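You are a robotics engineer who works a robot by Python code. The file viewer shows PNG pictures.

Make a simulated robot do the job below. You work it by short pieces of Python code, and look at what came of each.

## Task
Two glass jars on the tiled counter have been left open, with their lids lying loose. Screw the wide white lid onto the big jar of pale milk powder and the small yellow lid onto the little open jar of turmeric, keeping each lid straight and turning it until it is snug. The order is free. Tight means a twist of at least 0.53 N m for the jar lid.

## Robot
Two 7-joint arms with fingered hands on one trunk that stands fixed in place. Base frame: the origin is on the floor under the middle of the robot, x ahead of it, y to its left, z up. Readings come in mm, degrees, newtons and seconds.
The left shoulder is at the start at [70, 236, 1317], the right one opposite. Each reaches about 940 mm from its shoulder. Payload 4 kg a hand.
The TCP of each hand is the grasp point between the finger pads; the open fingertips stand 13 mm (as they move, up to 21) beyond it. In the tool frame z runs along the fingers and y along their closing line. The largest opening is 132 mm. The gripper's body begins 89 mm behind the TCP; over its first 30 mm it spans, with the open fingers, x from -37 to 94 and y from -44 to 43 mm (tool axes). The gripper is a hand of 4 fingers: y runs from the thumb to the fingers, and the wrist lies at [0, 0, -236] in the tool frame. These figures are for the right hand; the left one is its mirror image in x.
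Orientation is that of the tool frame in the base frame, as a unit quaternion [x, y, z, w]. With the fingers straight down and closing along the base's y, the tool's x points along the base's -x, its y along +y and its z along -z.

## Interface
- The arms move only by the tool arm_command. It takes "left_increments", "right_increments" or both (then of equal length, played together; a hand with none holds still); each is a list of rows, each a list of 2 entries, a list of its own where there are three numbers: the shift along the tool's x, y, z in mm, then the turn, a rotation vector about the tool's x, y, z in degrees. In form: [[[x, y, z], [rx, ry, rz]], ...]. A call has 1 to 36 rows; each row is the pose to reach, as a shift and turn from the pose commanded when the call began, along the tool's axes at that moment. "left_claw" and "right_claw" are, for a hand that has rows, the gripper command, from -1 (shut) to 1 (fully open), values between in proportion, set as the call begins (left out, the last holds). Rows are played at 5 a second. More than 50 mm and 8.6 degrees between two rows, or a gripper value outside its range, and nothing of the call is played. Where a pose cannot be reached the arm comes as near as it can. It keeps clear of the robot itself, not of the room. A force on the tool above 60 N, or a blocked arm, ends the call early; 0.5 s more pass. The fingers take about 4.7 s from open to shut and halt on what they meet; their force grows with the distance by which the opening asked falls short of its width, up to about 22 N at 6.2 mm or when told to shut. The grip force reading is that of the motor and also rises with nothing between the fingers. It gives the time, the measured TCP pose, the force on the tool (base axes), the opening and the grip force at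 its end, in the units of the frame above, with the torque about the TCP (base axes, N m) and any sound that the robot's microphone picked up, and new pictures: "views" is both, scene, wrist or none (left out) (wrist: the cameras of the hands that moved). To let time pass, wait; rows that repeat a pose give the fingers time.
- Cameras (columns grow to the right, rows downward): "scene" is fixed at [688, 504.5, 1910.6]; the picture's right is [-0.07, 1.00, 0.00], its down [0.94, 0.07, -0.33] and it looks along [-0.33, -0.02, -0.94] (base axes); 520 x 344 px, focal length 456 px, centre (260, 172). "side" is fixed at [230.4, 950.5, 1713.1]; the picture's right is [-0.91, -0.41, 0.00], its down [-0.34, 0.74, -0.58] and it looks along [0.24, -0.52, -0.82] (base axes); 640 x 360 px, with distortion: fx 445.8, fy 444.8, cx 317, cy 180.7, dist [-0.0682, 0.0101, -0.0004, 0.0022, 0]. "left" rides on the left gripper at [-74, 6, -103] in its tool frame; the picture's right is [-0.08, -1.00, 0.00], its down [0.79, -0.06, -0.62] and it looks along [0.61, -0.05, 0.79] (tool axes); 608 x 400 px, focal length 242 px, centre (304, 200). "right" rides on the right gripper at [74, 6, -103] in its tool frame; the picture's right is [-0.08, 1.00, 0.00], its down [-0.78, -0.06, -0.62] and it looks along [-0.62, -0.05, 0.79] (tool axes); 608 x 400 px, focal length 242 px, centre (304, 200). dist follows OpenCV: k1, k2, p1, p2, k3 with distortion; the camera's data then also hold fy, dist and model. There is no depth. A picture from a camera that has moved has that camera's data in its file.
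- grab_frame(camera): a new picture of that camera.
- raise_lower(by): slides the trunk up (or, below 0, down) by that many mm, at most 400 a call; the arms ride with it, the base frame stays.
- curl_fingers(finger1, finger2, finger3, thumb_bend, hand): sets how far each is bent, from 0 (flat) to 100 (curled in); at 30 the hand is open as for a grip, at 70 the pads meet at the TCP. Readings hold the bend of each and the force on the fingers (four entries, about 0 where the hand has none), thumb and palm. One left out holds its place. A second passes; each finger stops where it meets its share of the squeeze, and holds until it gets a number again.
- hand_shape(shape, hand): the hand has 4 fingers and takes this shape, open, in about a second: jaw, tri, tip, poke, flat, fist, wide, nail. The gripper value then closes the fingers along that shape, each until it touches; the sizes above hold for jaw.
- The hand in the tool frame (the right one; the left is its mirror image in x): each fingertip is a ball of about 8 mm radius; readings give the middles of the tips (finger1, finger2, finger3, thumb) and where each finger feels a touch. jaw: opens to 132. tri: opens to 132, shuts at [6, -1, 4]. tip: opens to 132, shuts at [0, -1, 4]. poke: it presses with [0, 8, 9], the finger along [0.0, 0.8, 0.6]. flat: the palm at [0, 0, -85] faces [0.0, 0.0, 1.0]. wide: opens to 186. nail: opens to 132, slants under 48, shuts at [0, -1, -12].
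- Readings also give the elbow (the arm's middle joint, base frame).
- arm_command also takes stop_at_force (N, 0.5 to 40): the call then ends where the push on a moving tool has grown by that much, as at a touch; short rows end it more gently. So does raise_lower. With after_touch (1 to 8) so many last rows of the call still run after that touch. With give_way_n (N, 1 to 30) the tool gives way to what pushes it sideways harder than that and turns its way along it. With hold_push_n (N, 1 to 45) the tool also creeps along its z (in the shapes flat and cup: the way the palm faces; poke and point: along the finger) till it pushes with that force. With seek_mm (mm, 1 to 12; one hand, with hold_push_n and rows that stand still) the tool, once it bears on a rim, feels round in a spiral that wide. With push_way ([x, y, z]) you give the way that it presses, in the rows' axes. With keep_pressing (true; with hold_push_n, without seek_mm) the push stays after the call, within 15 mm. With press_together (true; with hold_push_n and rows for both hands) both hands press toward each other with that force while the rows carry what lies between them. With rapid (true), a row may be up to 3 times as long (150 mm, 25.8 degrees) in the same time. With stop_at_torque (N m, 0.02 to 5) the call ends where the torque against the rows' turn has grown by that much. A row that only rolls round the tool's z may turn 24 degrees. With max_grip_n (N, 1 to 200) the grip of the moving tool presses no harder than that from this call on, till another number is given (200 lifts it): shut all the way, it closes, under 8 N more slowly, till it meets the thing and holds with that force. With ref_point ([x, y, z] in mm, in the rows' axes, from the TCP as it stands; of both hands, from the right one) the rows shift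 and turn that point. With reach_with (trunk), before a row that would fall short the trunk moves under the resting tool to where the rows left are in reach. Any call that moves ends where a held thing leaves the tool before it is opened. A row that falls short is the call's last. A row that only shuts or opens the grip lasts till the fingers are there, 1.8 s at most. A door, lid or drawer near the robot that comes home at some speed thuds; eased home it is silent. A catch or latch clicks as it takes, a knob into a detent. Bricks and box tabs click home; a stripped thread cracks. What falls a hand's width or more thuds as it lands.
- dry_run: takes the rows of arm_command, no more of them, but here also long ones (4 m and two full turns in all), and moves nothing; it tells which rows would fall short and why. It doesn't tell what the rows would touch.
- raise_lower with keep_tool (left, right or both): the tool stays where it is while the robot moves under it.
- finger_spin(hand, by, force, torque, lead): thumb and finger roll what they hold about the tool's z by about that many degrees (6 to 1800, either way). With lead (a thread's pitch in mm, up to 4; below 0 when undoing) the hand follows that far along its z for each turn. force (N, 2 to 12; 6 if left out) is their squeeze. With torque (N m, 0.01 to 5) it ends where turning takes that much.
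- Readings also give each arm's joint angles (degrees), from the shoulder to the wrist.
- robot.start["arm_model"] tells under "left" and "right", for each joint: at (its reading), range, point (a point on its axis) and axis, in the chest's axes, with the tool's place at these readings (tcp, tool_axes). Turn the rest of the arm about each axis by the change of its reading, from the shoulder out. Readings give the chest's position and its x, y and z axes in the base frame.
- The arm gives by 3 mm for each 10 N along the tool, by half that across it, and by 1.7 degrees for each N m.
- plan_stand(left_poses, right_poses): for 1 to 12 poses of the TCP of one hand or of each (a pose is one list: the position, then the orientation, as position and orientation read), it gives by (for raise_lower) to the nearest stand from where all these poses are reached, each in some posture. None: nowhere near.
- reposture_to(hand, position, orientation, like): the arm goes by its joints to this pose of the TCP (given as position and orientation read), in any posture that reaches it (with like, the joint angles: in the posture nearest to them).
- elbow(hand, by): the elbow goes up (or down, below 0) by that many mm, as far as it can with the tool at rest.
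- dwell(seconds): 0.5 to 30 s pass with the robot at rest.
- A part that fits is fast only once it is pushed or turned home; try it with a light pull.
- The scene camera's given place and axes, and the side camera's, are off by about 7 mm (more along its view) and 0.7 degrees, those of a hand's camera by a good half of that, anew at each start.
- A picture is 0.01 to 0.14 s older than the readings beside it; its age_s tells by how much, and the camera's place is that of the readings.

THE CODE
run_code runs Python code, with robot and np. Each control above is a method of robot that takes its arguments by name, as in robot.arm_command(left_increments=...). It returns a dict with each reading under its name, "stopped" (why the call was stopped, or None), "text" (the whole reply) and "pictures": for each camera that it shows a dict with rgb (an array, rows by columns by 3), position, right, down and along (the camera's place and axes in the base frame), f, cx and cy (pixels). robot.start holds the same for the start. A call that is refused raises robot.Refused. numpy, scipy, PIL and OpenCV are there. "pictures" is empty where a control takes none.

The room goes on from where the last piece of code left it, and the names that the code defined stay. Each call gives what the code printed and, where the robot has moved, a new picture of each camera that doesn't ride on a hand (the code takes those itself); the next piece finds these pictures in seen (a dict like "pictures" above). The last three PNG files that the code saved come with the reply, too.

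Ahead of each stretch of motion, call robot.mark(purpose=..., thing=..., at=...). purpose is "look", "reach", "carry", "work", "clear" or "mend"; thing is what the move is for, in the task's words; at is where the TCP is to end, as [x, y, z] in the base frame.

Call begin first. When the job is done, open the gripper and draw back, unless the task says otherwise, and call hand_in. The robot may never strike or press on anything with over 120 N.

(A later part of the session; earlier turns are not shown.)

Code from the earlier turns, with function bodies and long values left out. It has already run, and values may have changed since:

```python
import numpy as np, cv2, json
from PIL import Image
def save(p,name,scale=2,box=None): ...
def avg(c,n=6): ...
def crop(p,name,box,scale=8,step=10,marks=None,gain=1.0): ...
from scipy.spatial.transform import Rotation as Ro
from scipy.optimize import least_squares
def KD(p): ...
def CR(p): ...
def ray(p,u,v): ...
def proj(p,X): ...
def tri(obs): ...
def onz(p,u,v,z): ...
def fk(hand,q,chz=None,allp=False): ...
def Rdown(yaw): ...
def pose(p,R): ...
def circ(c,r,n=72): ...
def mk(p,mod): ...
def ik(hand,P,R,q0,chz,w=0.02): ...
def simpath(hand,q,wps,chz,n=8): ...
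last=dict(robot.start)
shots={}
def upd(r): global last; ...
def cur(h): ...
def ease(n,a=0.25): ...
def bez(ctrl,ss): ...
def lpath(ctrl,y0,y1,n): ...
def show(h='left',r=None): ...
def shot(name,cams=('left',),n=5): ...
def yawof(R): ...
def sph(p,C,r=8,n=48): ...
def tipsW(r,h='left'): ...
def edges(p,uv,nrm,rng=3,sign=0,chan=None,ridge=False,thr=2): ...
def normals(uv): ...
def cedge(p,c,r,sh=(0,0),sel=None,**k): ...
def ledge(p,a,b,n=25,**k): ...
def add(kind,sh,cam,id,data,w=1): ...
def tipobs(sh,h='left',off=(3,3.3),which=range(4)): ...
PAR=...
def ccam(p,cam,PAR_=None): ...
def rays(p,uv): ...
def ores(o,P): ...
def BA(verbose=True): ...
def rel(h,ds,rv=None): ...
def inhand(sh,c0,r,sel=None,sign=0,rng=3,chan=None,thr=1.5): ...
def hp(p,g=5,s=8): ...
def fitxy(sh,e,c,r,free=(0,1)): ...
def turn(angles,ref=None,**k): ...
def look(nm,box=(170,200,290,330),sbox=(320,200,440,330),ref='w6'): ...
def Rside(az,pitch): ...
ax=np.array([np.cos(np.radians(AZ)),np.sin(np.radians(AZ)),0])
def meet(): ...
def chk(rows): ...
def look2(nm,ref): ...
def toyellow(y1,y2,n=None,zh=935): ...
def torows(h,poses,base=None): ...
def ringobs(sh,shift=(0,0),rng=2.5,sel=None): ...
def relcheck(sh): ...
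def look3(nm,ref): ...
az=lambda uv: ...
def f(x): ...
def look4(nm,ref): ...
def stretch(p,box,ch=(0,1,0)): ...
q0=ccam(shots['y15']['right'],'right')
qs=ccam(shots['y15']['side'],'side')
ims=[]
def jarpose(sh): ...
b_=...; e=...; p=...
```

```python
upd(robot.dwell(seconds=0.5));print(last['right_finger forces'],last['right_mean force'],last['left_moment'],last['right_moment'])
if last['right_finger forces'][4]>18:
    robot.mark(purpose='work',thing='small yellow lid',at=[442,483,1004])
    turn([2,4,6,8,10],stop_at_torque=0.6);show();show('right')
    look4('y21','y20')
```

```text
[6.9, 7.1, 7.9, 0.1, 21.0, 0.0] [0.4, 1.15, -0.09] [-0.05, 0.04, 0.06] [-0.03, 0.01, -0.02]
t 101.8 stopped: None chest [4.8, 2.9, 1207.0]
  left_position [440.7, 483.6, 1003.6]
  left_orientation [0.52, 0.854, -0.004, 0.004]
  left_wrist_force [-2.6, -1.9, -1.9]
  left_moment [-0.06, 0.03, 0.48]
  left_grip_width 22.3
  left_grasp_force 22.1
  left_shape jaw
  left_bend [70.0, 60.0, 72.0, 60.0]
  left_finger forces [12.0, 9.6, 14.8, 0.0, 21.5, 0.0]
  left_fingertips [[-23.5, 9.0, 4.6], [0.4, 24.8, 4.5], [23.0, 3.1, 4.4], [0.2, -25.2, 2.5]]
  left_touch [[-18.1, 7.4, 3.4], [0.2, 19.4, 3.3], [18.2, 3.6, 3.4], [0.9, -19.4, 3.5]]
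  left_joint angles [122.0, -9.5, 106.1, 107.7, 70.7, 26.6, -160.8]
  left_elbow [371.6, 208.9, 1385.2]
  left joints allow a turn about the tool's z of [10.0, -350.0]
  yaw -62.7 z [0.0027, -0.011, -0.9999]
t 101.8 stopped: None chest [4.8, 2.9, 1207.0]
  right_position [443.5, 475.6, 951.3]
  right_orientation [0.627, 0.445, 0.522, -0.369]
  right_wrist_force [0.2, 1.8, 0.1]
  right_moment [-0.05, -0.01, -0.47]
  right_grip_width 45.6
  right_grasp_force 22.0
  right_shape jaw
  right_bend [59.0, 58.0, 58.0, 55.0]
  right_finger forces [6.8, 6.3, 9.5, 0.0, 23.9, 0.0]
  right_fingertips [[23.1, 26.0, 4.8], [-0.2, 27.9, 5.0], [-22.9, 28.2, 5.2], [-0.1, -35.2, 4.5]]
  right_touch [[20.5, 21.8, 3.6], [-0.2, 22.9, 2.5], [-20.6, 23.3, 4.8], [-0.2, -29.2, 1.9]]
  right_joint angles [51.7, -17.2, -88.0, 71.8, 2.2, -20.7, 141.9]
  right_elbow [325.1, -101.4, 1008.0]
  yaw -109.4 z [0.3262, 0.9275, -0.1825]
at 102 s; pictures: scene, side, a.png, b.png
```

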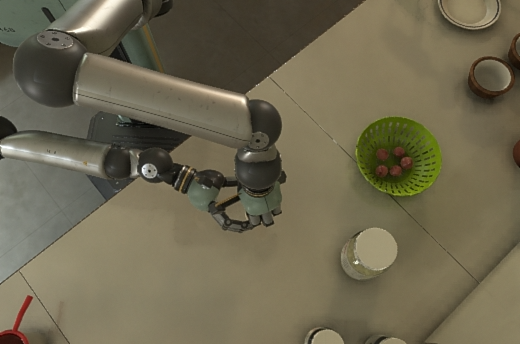

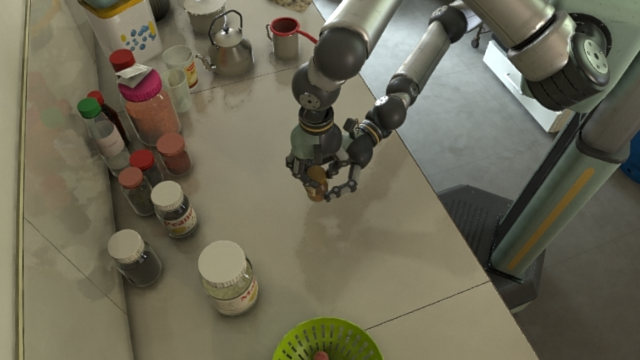

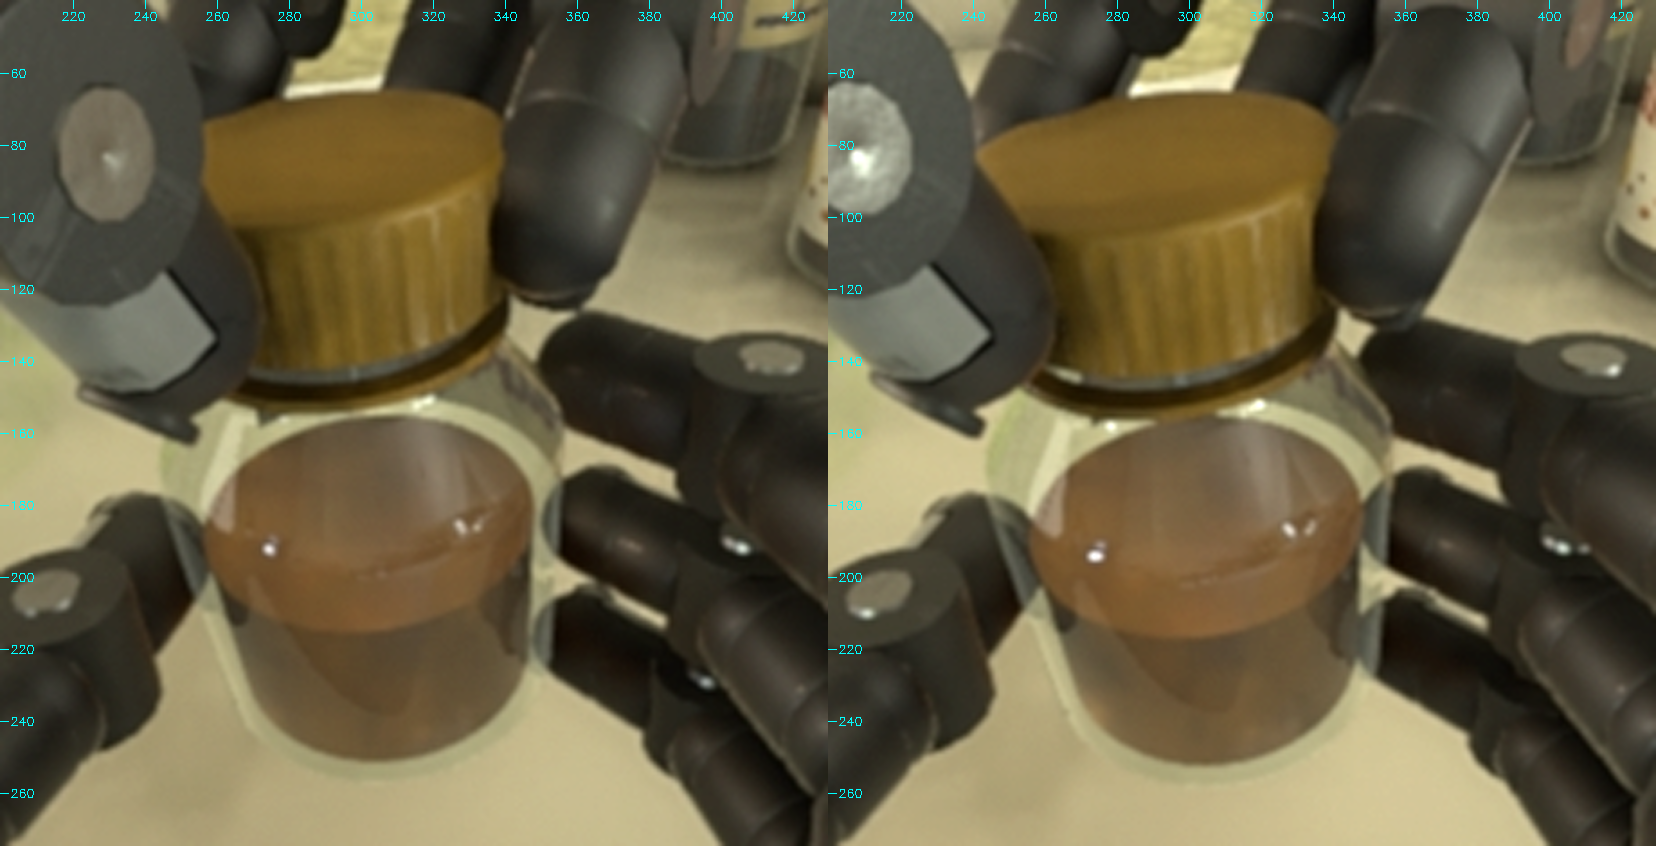

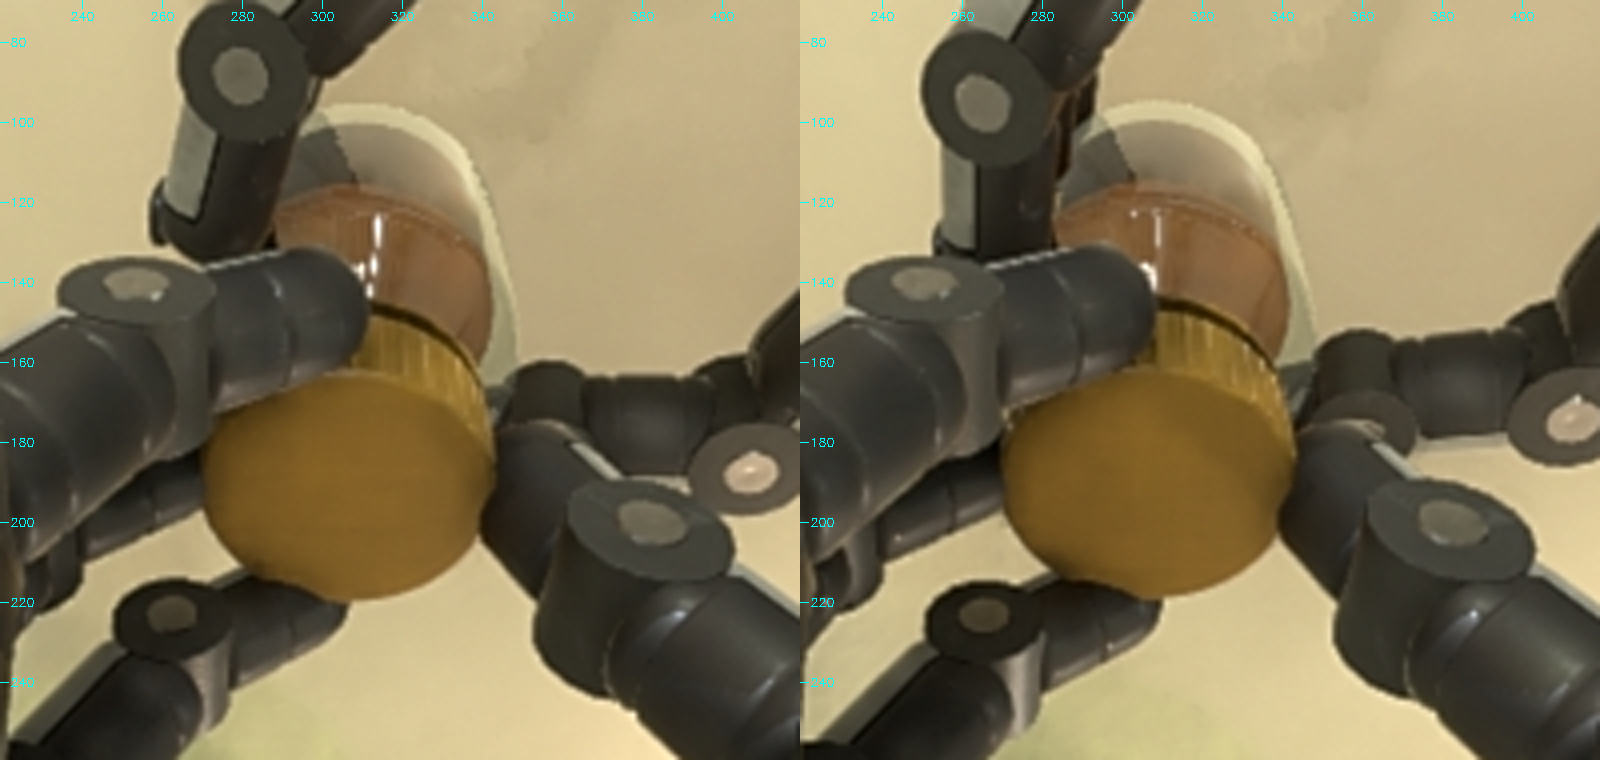

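```python
turn([1.7,3.4,5],stop_at_torque=0.2);show();show('right')
look4('y22','y21')
```

```text
t 102.7 stopped: None chest [4.9, 3.1, 1207.1]
  left_position [440.6, 483.2, 1004.7]
  left_orientation [0.556, 0.831, -0.002, 0.003]
  left_wrist_force [-0.9, -2.0, -1.9]
  left_moment [-0.08, 0.03, 0.51]
  left_grip_width 23.0
  left_grasp_force 22.7
  left_shape jaw
  left_bend [69.0, 60.0, 72.0, 60.0]
  left_finger forces [9.5, 10.6, 10.1, 0.0, 20.2, 0.0]
  left_fingertips [[-23.0, 10.0, 5.2], [-0.3, 25.3, 4.3], [23.2, 3.2, 3.8], [0.2, -25.2, 2.5]]
  left_touch [[-18.7, 8.7, 5.0], [-1.1, 19.6, 2.9], [17.5, 3.8, 3.1], [-0.4, -19.4, 3.5]]
  left_joint angles [121.4, -10.0, 105.4, 107.9, 71.4, 26.2, -165.4]
  left_elbow [371.5, 205.8, 1380.5]
  left joints allow a turn about the tool's z of [0.0, -360.0]
  yaw -67.6 z [0.0028, -0.0067, -1.0]
t 102.7 stopped: None chest [4.9, 3.1, 1207.1]
  right_position [442.4, 475.6, 952.3]
  right_orientation [0.628, 0.444, 0.522, -0.369]
  right_wrist_force [0.3, 2.3, 0.9]
  right_moment [-0.03, 0.01, -0.58]
  right_grip_width 45.7
  right_grasp_force 22.0
  right_shape jaw
  right_bend [59.0, 58.0, 58.0, 55.0]
  right_finger forces [6.9, 6.1, 9.6, 0.0, 23.5, 0.1]
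  right_fingertips [[23.5, 25.9, 4.3], [-0.2, 27.9, 5.0], [-22.9, 28.2, 5.2], [-0.1, -35.2, 4.5]]
  right_touch [[18.9, 20.4, 3.5], [0.5, 22.1, 3.3], [-21.1, 23.4, 4.6], [0.1, -28.9, 2.9]]
  right_joint angles [51.7, -17.3, -88.0, 71.9, 2.3, -20.9, 141.9]
  right_elbow [322.6, -104.9, 1007.0]
  yaw -109.5 z [0.3279, 0.9268, -0.1828]
at 103 s; pictures: scene, side, a.png, b.png
```

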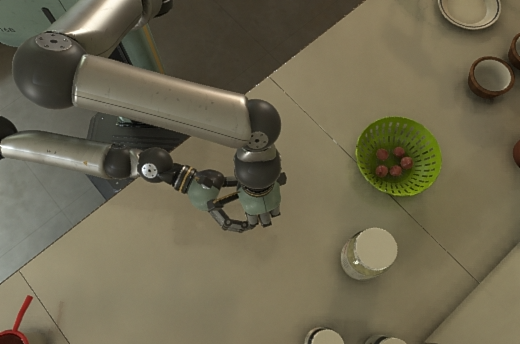

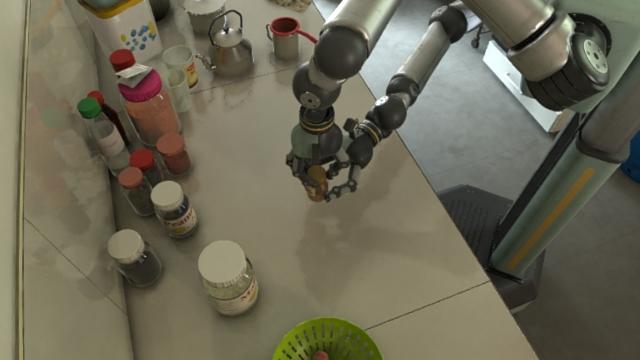

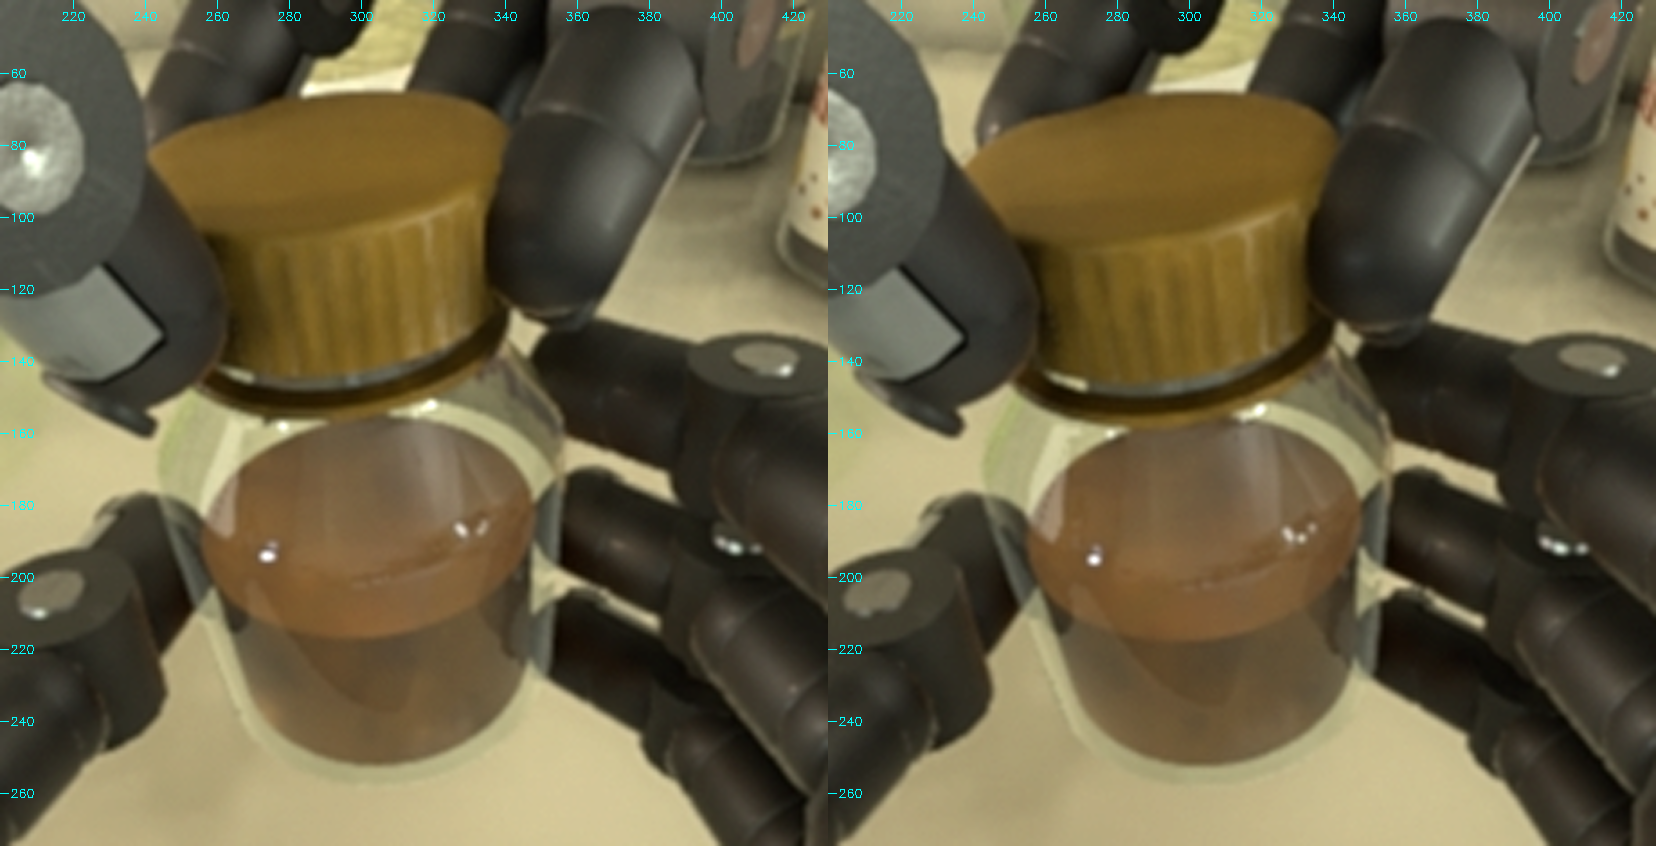

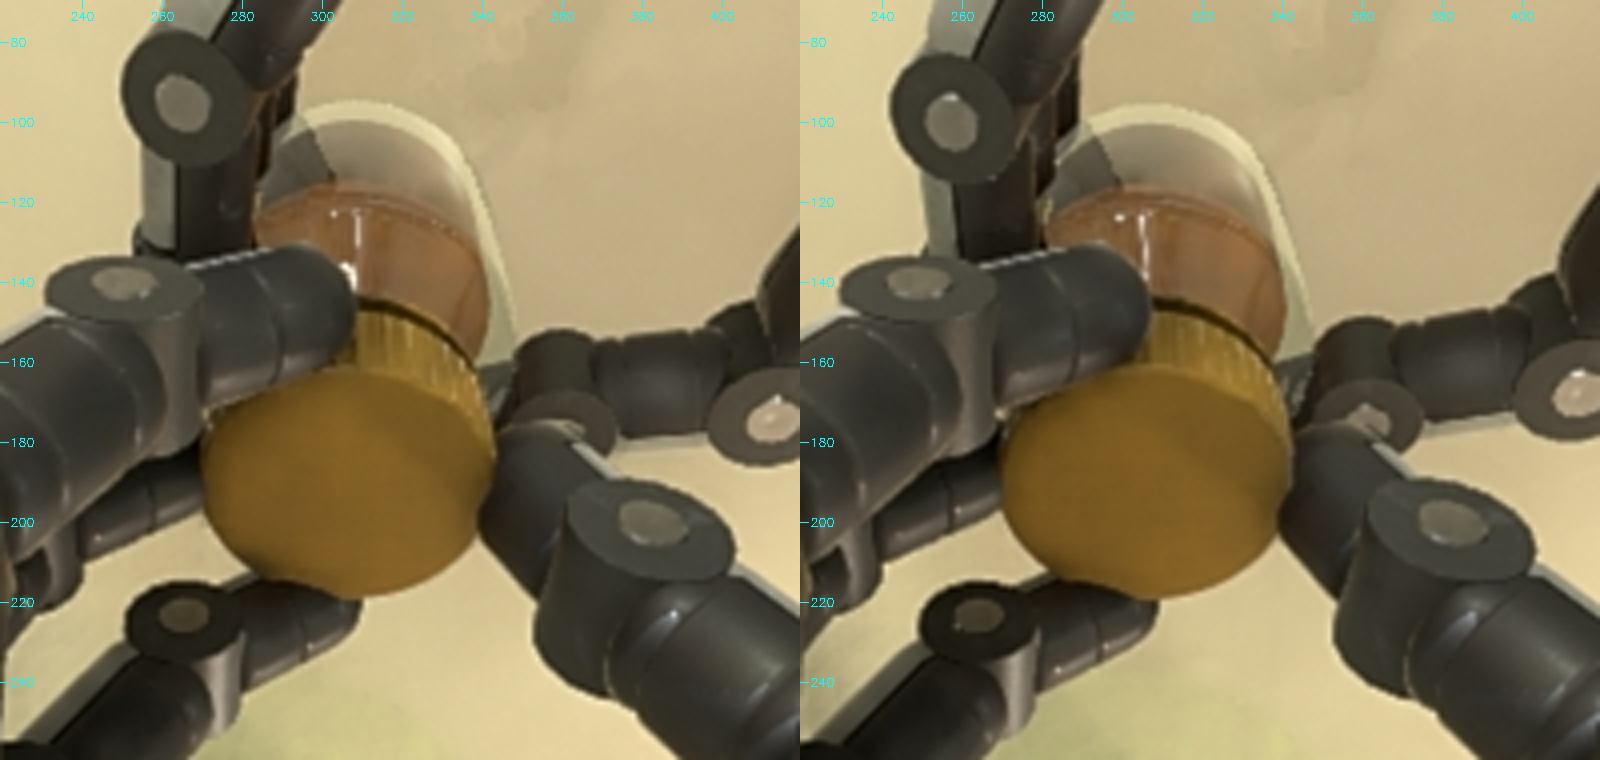

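```python
RR=cur('right')[1]
upd(robot.arm_command(left_increments=[[[0,0,0],[0,0,3*s]] for s in(.5,1)],right_increments=[[[0,0,0],RR.inv().apply([0,0,3*s]).tolist()] for s in(.5,1)]));show();show('right')
look4('y23','y22')
```

```text
t 103.4 stopped: None chest [5.1, 2.7, 1207.1]
  left_position [441.5, 482.0, 1003.8]
  left_orientation [0.576, 0.818, -0.003, 0.005]
  left_wrist_force [-1.5, -1.9, -2.1]
  left_moment [-0.08, 0.08, 0.54]
  left_grip_width 22.9
  left_grasp_force 22.2
  left_shape jaw
  left_bend [69.0, 60.0, 72.0, 60.0]
  left_finger forces [11.1, 10.4, 10.8, 0.0, 19.9, 0.0]
  left_fingertips [[-23.0, 10.0, 5.2], [-0.3, 25.3, 4.3], [22.6, 4.2, 5.3], [0.2, -25.2, 2.5]]
  left_touch [[-17.6, 7.8, 4.5], [-0.8, 18.6, 2.6], [18.1, 3.7, 3.1], [-0.6, -19.6, 3.0]]
  left_joint angles [121.2, -9.9, 105.1, 108.0, 71.9, 25.8, -168.4]
  left_elbow [370.4, 204.6, 1381.3]
  left joints allow a turn about the tool's z of [0.0, -360.0]
  yaw -70.3 z [0.0047, -0.0107, -0.9999]
t 103.4 stopped: None chest [5.1, 2.7, 1207.1]
  right_position [442.8, 475.6, 951.9]
  right_orientation [0.617, 0.459, 0.515, -0.38]
  right_wrist_force [1.6, 2.4, 0.6]
  right_moment [-0.02, 0.06, -0.55]
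  right_grip_width 45.5
  right_grasp_force 21.9
  right_shape jaw
  right_bend [60.0, 58.0, 58.0, 55.0]
  right_finger forces [7.1, 6.3, 9.0, 0.1, 22.0, 0.1]
  right_fingertips [[23.5, 25.9, 4.3], [-0.2, 26.8, 5.1], [-23.0, 28.8, 4.9], [-0.1, -35.2, 4.5]]
  right_touch [[20.2, 21.5, 4.0], [-0.2, 21.5, 3.3], [-21.1, 23.4, 4.2], [0.7, -28.6, 2.8]]
  right_joint angles [52.5, -16.9, -87.3, 71.0, -0.4, -17.6, 142.5]
  right_elbow [326.2, -103.9, 1010.5]
  right joints allow a turn about the tool's z of [10.0, -350.0]
  yaw -106.9 z [0.2864, 0.9408, -0.1816]
at 103 s; pictures: scene, side, a.png, b.png
```

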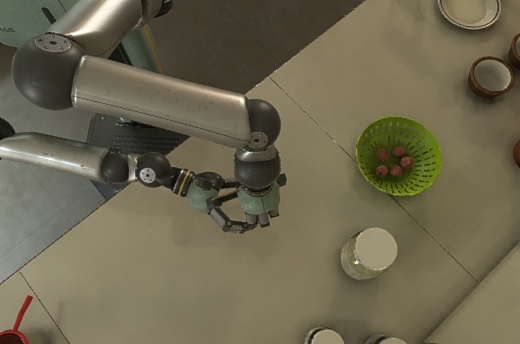

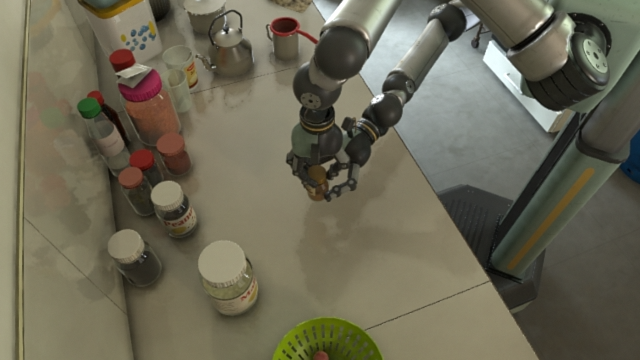

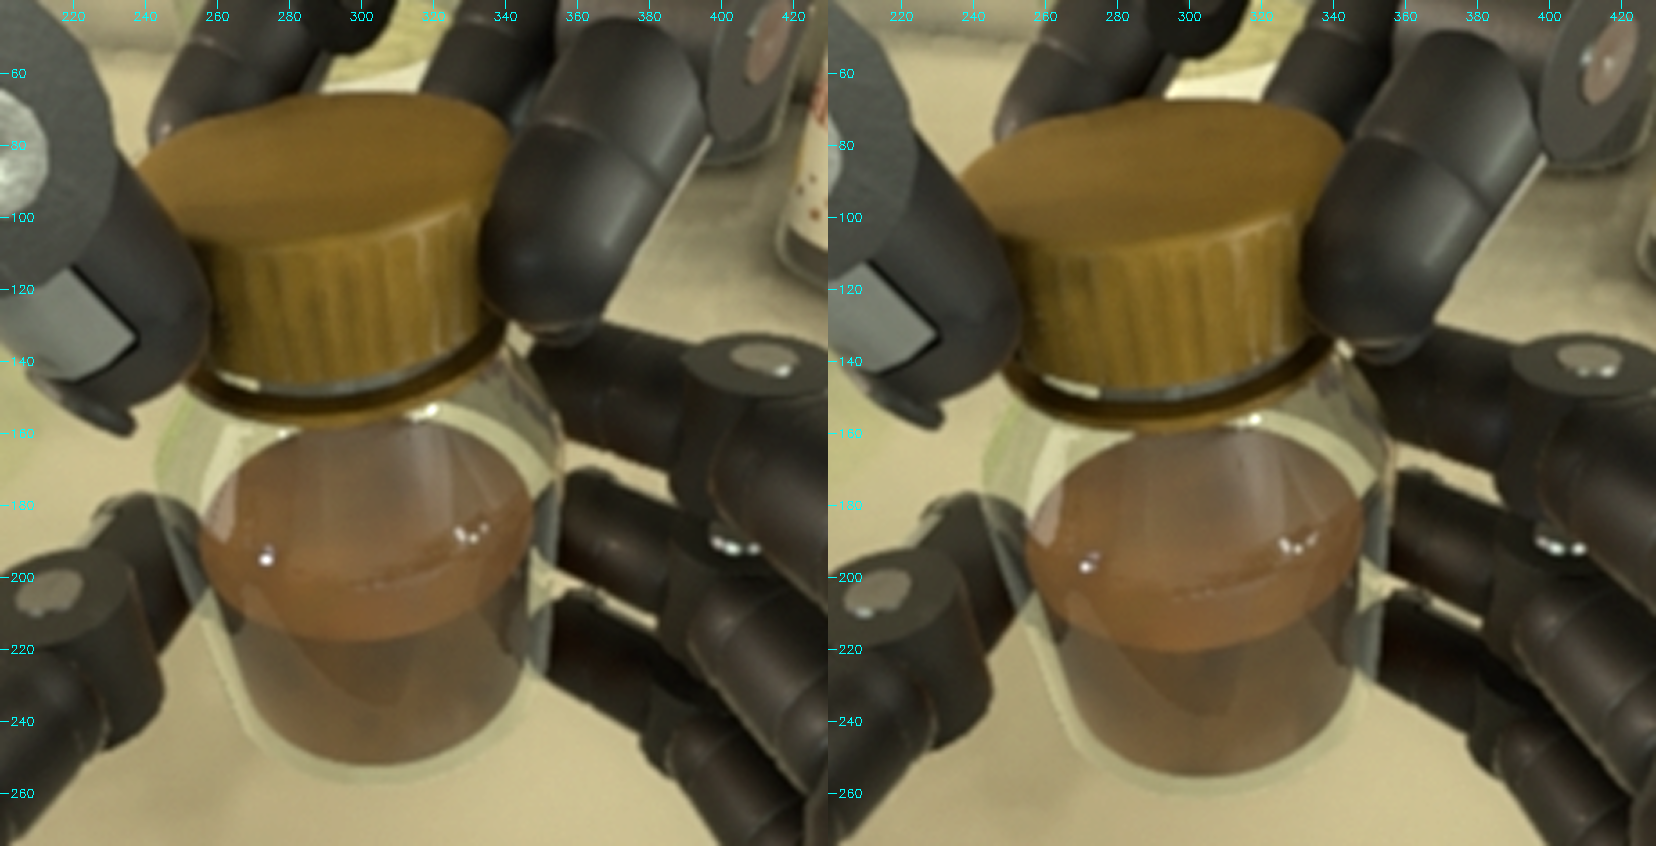

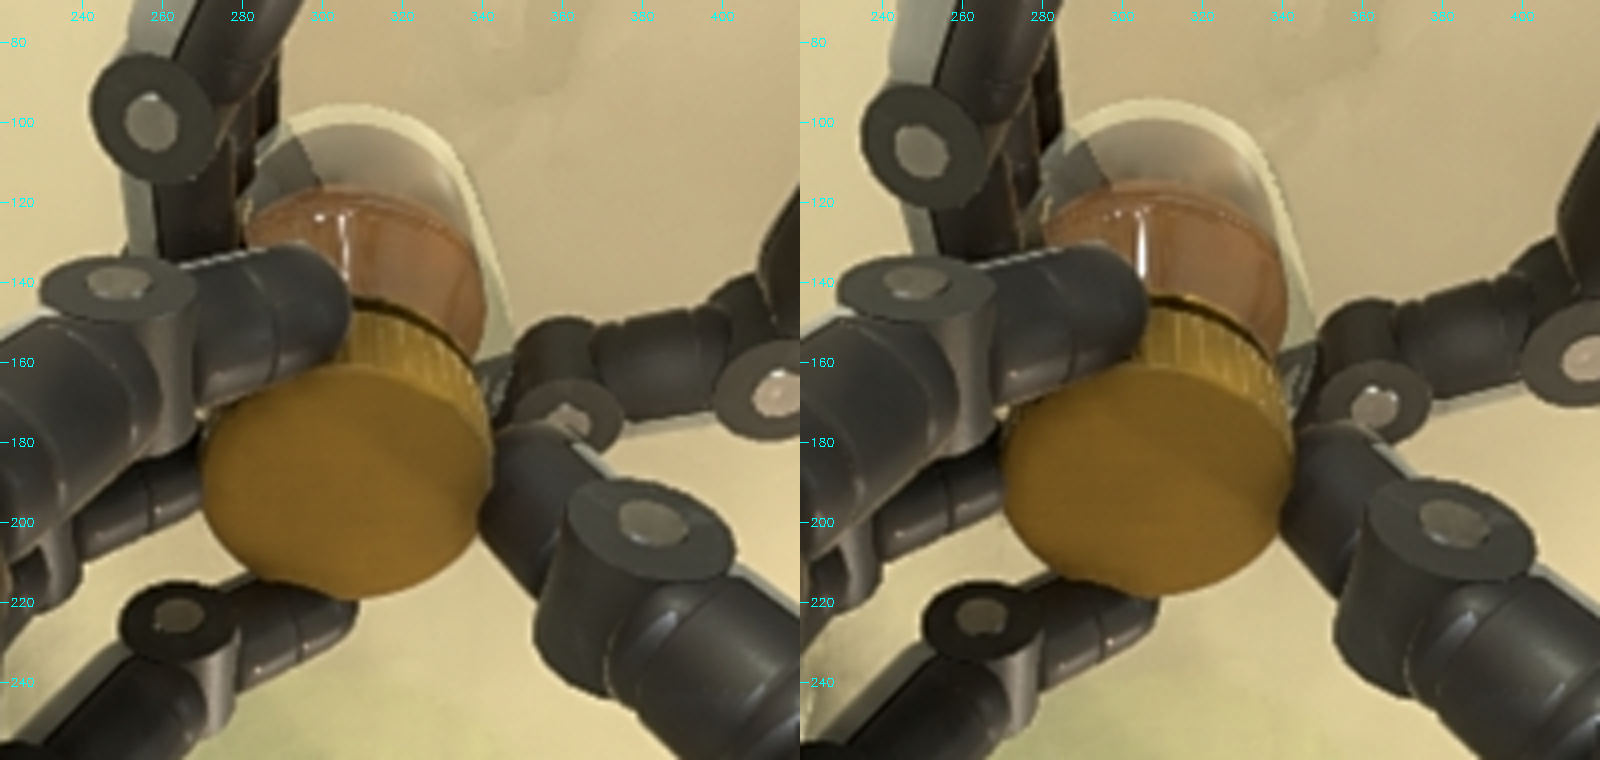

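```python
robot.mark(purpose='clear',thing='little jar of turmeric',at=[420,330,1000])
upd(robot.arm_command(right_increments=[[[0,0,0],[0,0,0]]],right_claw=0.3));print(last['right_grip_width'],last['left_finger forces'],last['left_mean force'] if 'left_mean force' in last else None)
d=shot('y24',('left','right','side'))
p,T,R=jarpose('y24');c=T+R.apply([-1,0,75.7])
e=cedge(p,c,25,sign=-1,rng=5,sh=(3,-4),chan=[0,1,0],sel=lambda u,n:(n[:,1]<-.5));b_,_=fitxy('y24',e,c,25)
bt=R.inv().apply(b_[:3]-T)-[-2.46,-.7,0];print('bottom offset in tool',bt)
def labelaz(ps_,u0,v0,cxy):
    le=ledge(ps_,(u0,v0-2),(u0,v0+2),n=9,chan=[0,1,0],rng=4.,sign=-1);q=ccam(ps_,'side');d_=rays(q,le.mean(0)[None])[0];O=q['position']
    a=d_[:2]@d_[:2];b=(O[:2]-cxy)@d_[:2];cc=np.sum((O[:2]-cxy)**2)-25.3**2;X=O+d_*(-b-np.sqrt(b*b-a*cc))/a
    return np.degrees(np.arctan2(*(X[:2]-cxy)[::-1])),le.mean(0)
print(labelaz(shots['start']['side'],230.7,187,np.array([645.,503.])),labelaz(d['side'],315,192,np.array([442.5,475.5])))
Image.fromarray(np.hstack([crop(shots['start']['side'],None,(210,160,250,205),12,gain=1.6,step=5),crop(d['side'],None,(296,163,336,208),12,gain=1.6,step=5)])).save('a.png')
crop(d['right'],'b.png',(200,40,430,275),4,gain=1.8,step=20)
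show()
```

```text
83.6 [13.5, 9.4, 9.7, 0.0, 18.4, 0.0] [-0.63, -0.06, -1.73]
world [441.72 478.97 928.23  25.  ] tool [-3.7  -1.06 75.02] rms 0.23 23
bottom offset in tool [-0.81 -0.63 75.72]
(np.float64(118.37997274400716), array([230.59, 187.  ])) (np.float64(92.74421773459389), array([312.51, 192.  ]))
t 105.2 stopped: None chest [5.0, 2.8, 1207.1]
  left_position [441.1, 483.5, 1003.2]
  left_orientation [0.583, 0.813, -0.002, 0.005]
  left_wrist_force [0.8, 0.3, -1.7]
  left_mean force [-0.63, -0.06, -1.73]
  left_moment [0.0, -0.02, -0.01]
  left_grip_width 23.0
  left_grasp_force 22.0
  left_shape jaw
  left_bend [70.0, 61.0, 71.0, 60.0]
  left_finger forces [13.5, 9.4, 9.7, 0.0, 18.4, 0.0]
  left_fingertips [[-23.0, 8.4, 4.0], [-0.7, 23.4, 4.9], [23.4, 4.3, 5.3], [0.2, -25.2, 2.5]]
  left_touch [[-17.7, 6.9, 3.7], [0.2, 18.9, 3.2], [18.5, 5.0, 3.6], [0.1, -18.8, 2.4]]
  left_joint angles [121.0, -9.9, 105.0, 107.8, 72.0, 25.9, -169.3]
  left_elbow [369.9, 206.1, 1380.0]
  yaw -71.3 z [0.0058, -0.0091, -0.9999]
at 105 s; pictures: scene, side, a.png, b.png
```

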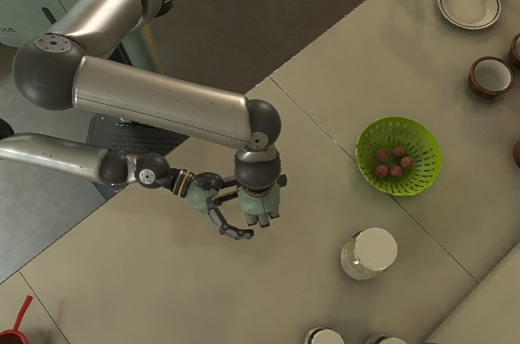

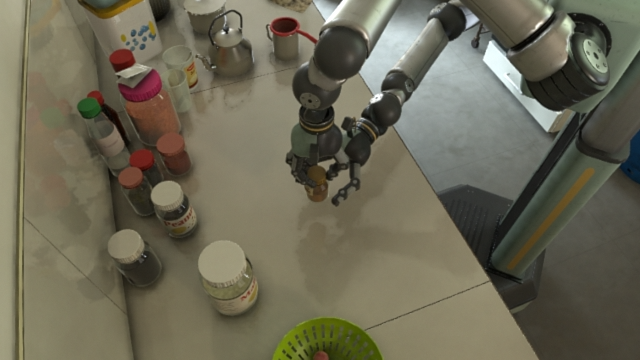

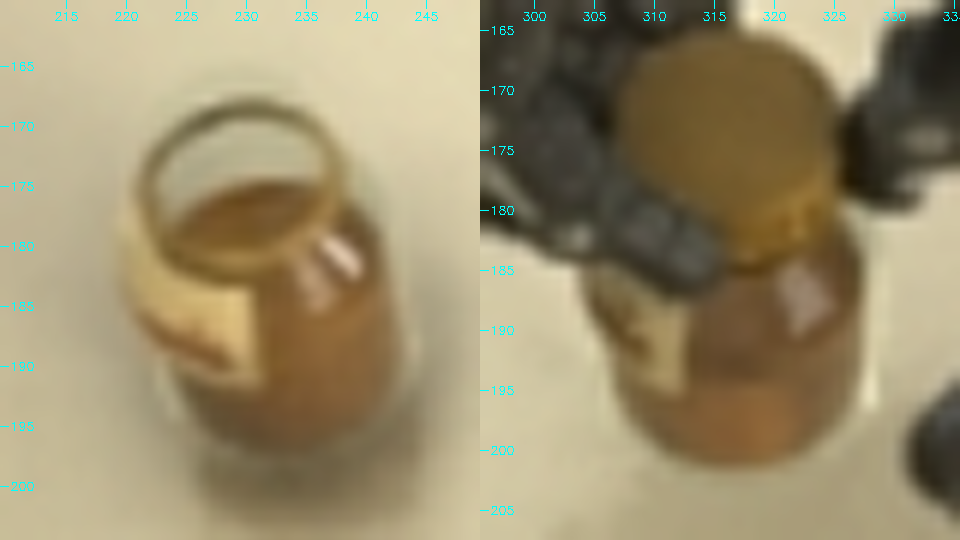

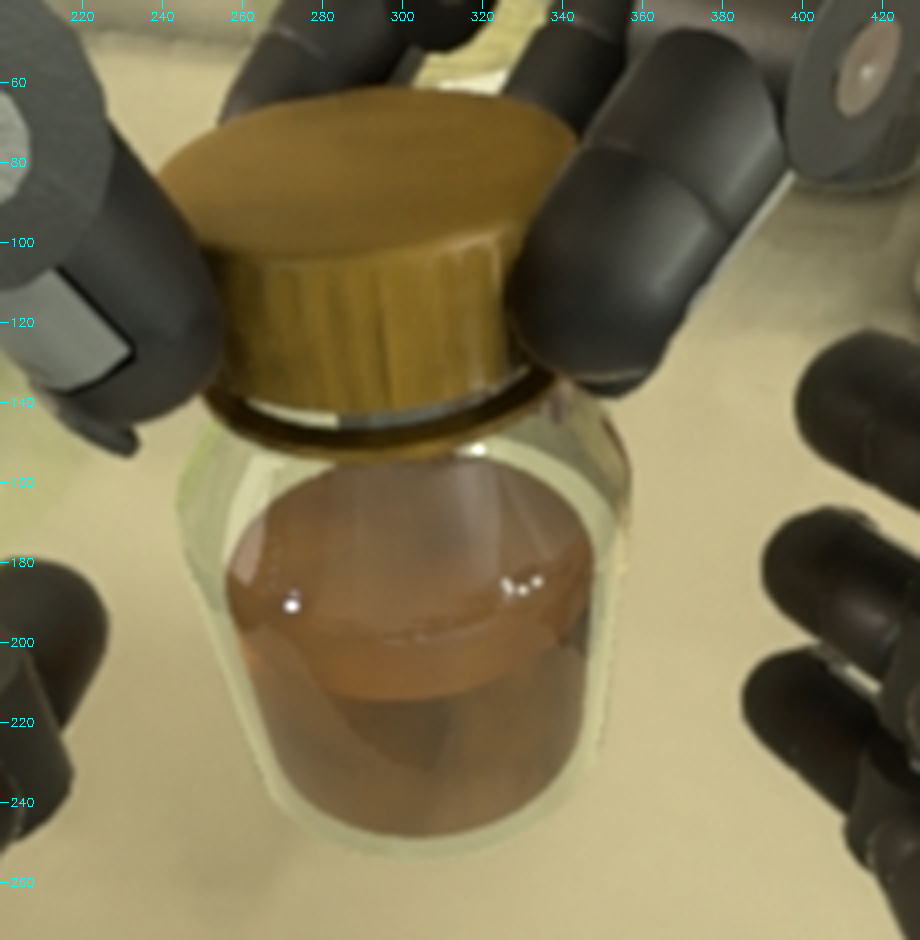

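```python
robot.mark(purpose='carry',thing='little jar of turmeric',at=[644,505,928])
p0=cur('left')[0];pR,RR=cur('right');n=12
lp=lpath([p0+ax*70,[644,520,1003],[644,505,938]],-71.3,-46,n)
ss=np.r_[ease(8),np.ones(4)];rp=[(P,RR) for P in bez([pR,pR+RR.apply([0,0,-80]),[420,330,995]],ss)]
print(min(np.linalg.norm((a[0]-(b[0]+RR.apply([0,50,5])))[:2]) for a,b in zip(lp,rp)))
k=dict(left_increments=torows('left',lp),right_increments=torows('right',rp));t=robot.dry_run(**k)['text'];print(t)
if t.startswith('every'):
    upd(robot.arm_command(**k));show()
    dz=cur('left')[0][2]-927.5
    upd(robot.arm_command(left_increments=rel('left',[[0,0,-z] for z in np.arange(2,dz+5,2)]),stop_at_force=4));show()
look3('y25','y10')
```

```text
55.523591540038154
every row is in reach
left fingertips at the last pose, as now bent (base frame): [[666.0, 494.0, 934.0], [661.0, 522.0, 934.0], [632.0, 525.0, 933.0], [626.0, 488.0, 935.0]]
right fingertips at the last pose, as now bent (base frame): [[472.0, 325.0, 1016.0], [470.0, 321.0, 993.0], [470.0, 317.0, 970.0], [370.0, 347.0, 993.0]]
t 108.8 stopped: None chest [4.2, 2.1, 1206.6]
  left_position [643.5, 505.6, 938.9]
  left_orientation [0.393, 0.92, 0.001, 0.0]
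  left_wrist_force [0.4, 0.2, -1.2]
  left_moment [-0.01, 0.02, 0.03]
  left_grip_width 22.0
  left_grasp_force 22.1
  left_shape jaw
  left_bend [70.0, 61.0, 71.0, 60.0]
  left_finger forces [13.0, 9.6, 9.8, 0.0, 18.7, 0.1]
  left_fingertips [[-23.6, 7.5, 4.8], [-0.7, 23.4, 4.9], [23.4, 4.3, 5.3], [0.2, -25.2, 2.5]]
  left_touch [[-18.1, 7.2, 3.9], [0.1, 19.7, 2.5], [17.8, 5.0, 4.3], [0.6, -19.1, 3.0]]
  left_joint angles [110.7, 12.9, 133.1, 51.6, 61.8, 44.6, -114.6]
  left_elbow [390.5, 335.3, 1304.1]
  left joints allow a turn about the tool's z of [80.0, -300.0]
  yaw -46.3 z [0.0008, 0.0018, -1.0]
t 111.0 stopped: stopped in row 8 (left hand): the force on the tool changed by as much as was asked; the commanded pose now lies on the row's line, as far along as the tool got chest [3.9, 1.8, 1206.6]
  left_position [643.5, 504.4, 928.4]
  left_orientation [0.394, 0.919, 0.001, -0.002]
  left_wrist_force [-0.5, -0.3, 0.6]
  left_moment [0.03, -0.04, 0.02]
  left_grip_width 22.2
  left_grasp_force 22.0
  left_shape jaw
  left_bend [70.0, 61.0, 71.0, 60.0]
  left_finger forces [13.2, 9.5, 9.8, 0.0, 19.1, 0.0]
  left_fingertips [[-23.6, 7.5, 4.8], [-0.7, 23.4, 4.9], [23.4, 4.3, 5.3], [0.2, -25.2, 2.5]]
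  left_touch [[-18.1, 6.7, 4.4], [0.7, 19.2, 3.5], [17.1, 5.5, 4.0], [-0.1, -19.3, 2.7]]
  left_joint angles [109.6, 12.7, 132.8, 51.6, 61.5, 43.4, -114.7]
  left_elbow [392.3, 333.4, 1300.8]
  left joints allow a turn about the tool's z of [80.0, -300.0]
  stopped in row 8 (left hand) the force on the tool changed by as much as was asked; the commanded pose now lies on the row's line, as far along as the tool got
  yaw -46.4 z [-0.0029, 0.0034, -1.0]
at 111 s; pictures: scene, side, a.png, b.png, c.png
```

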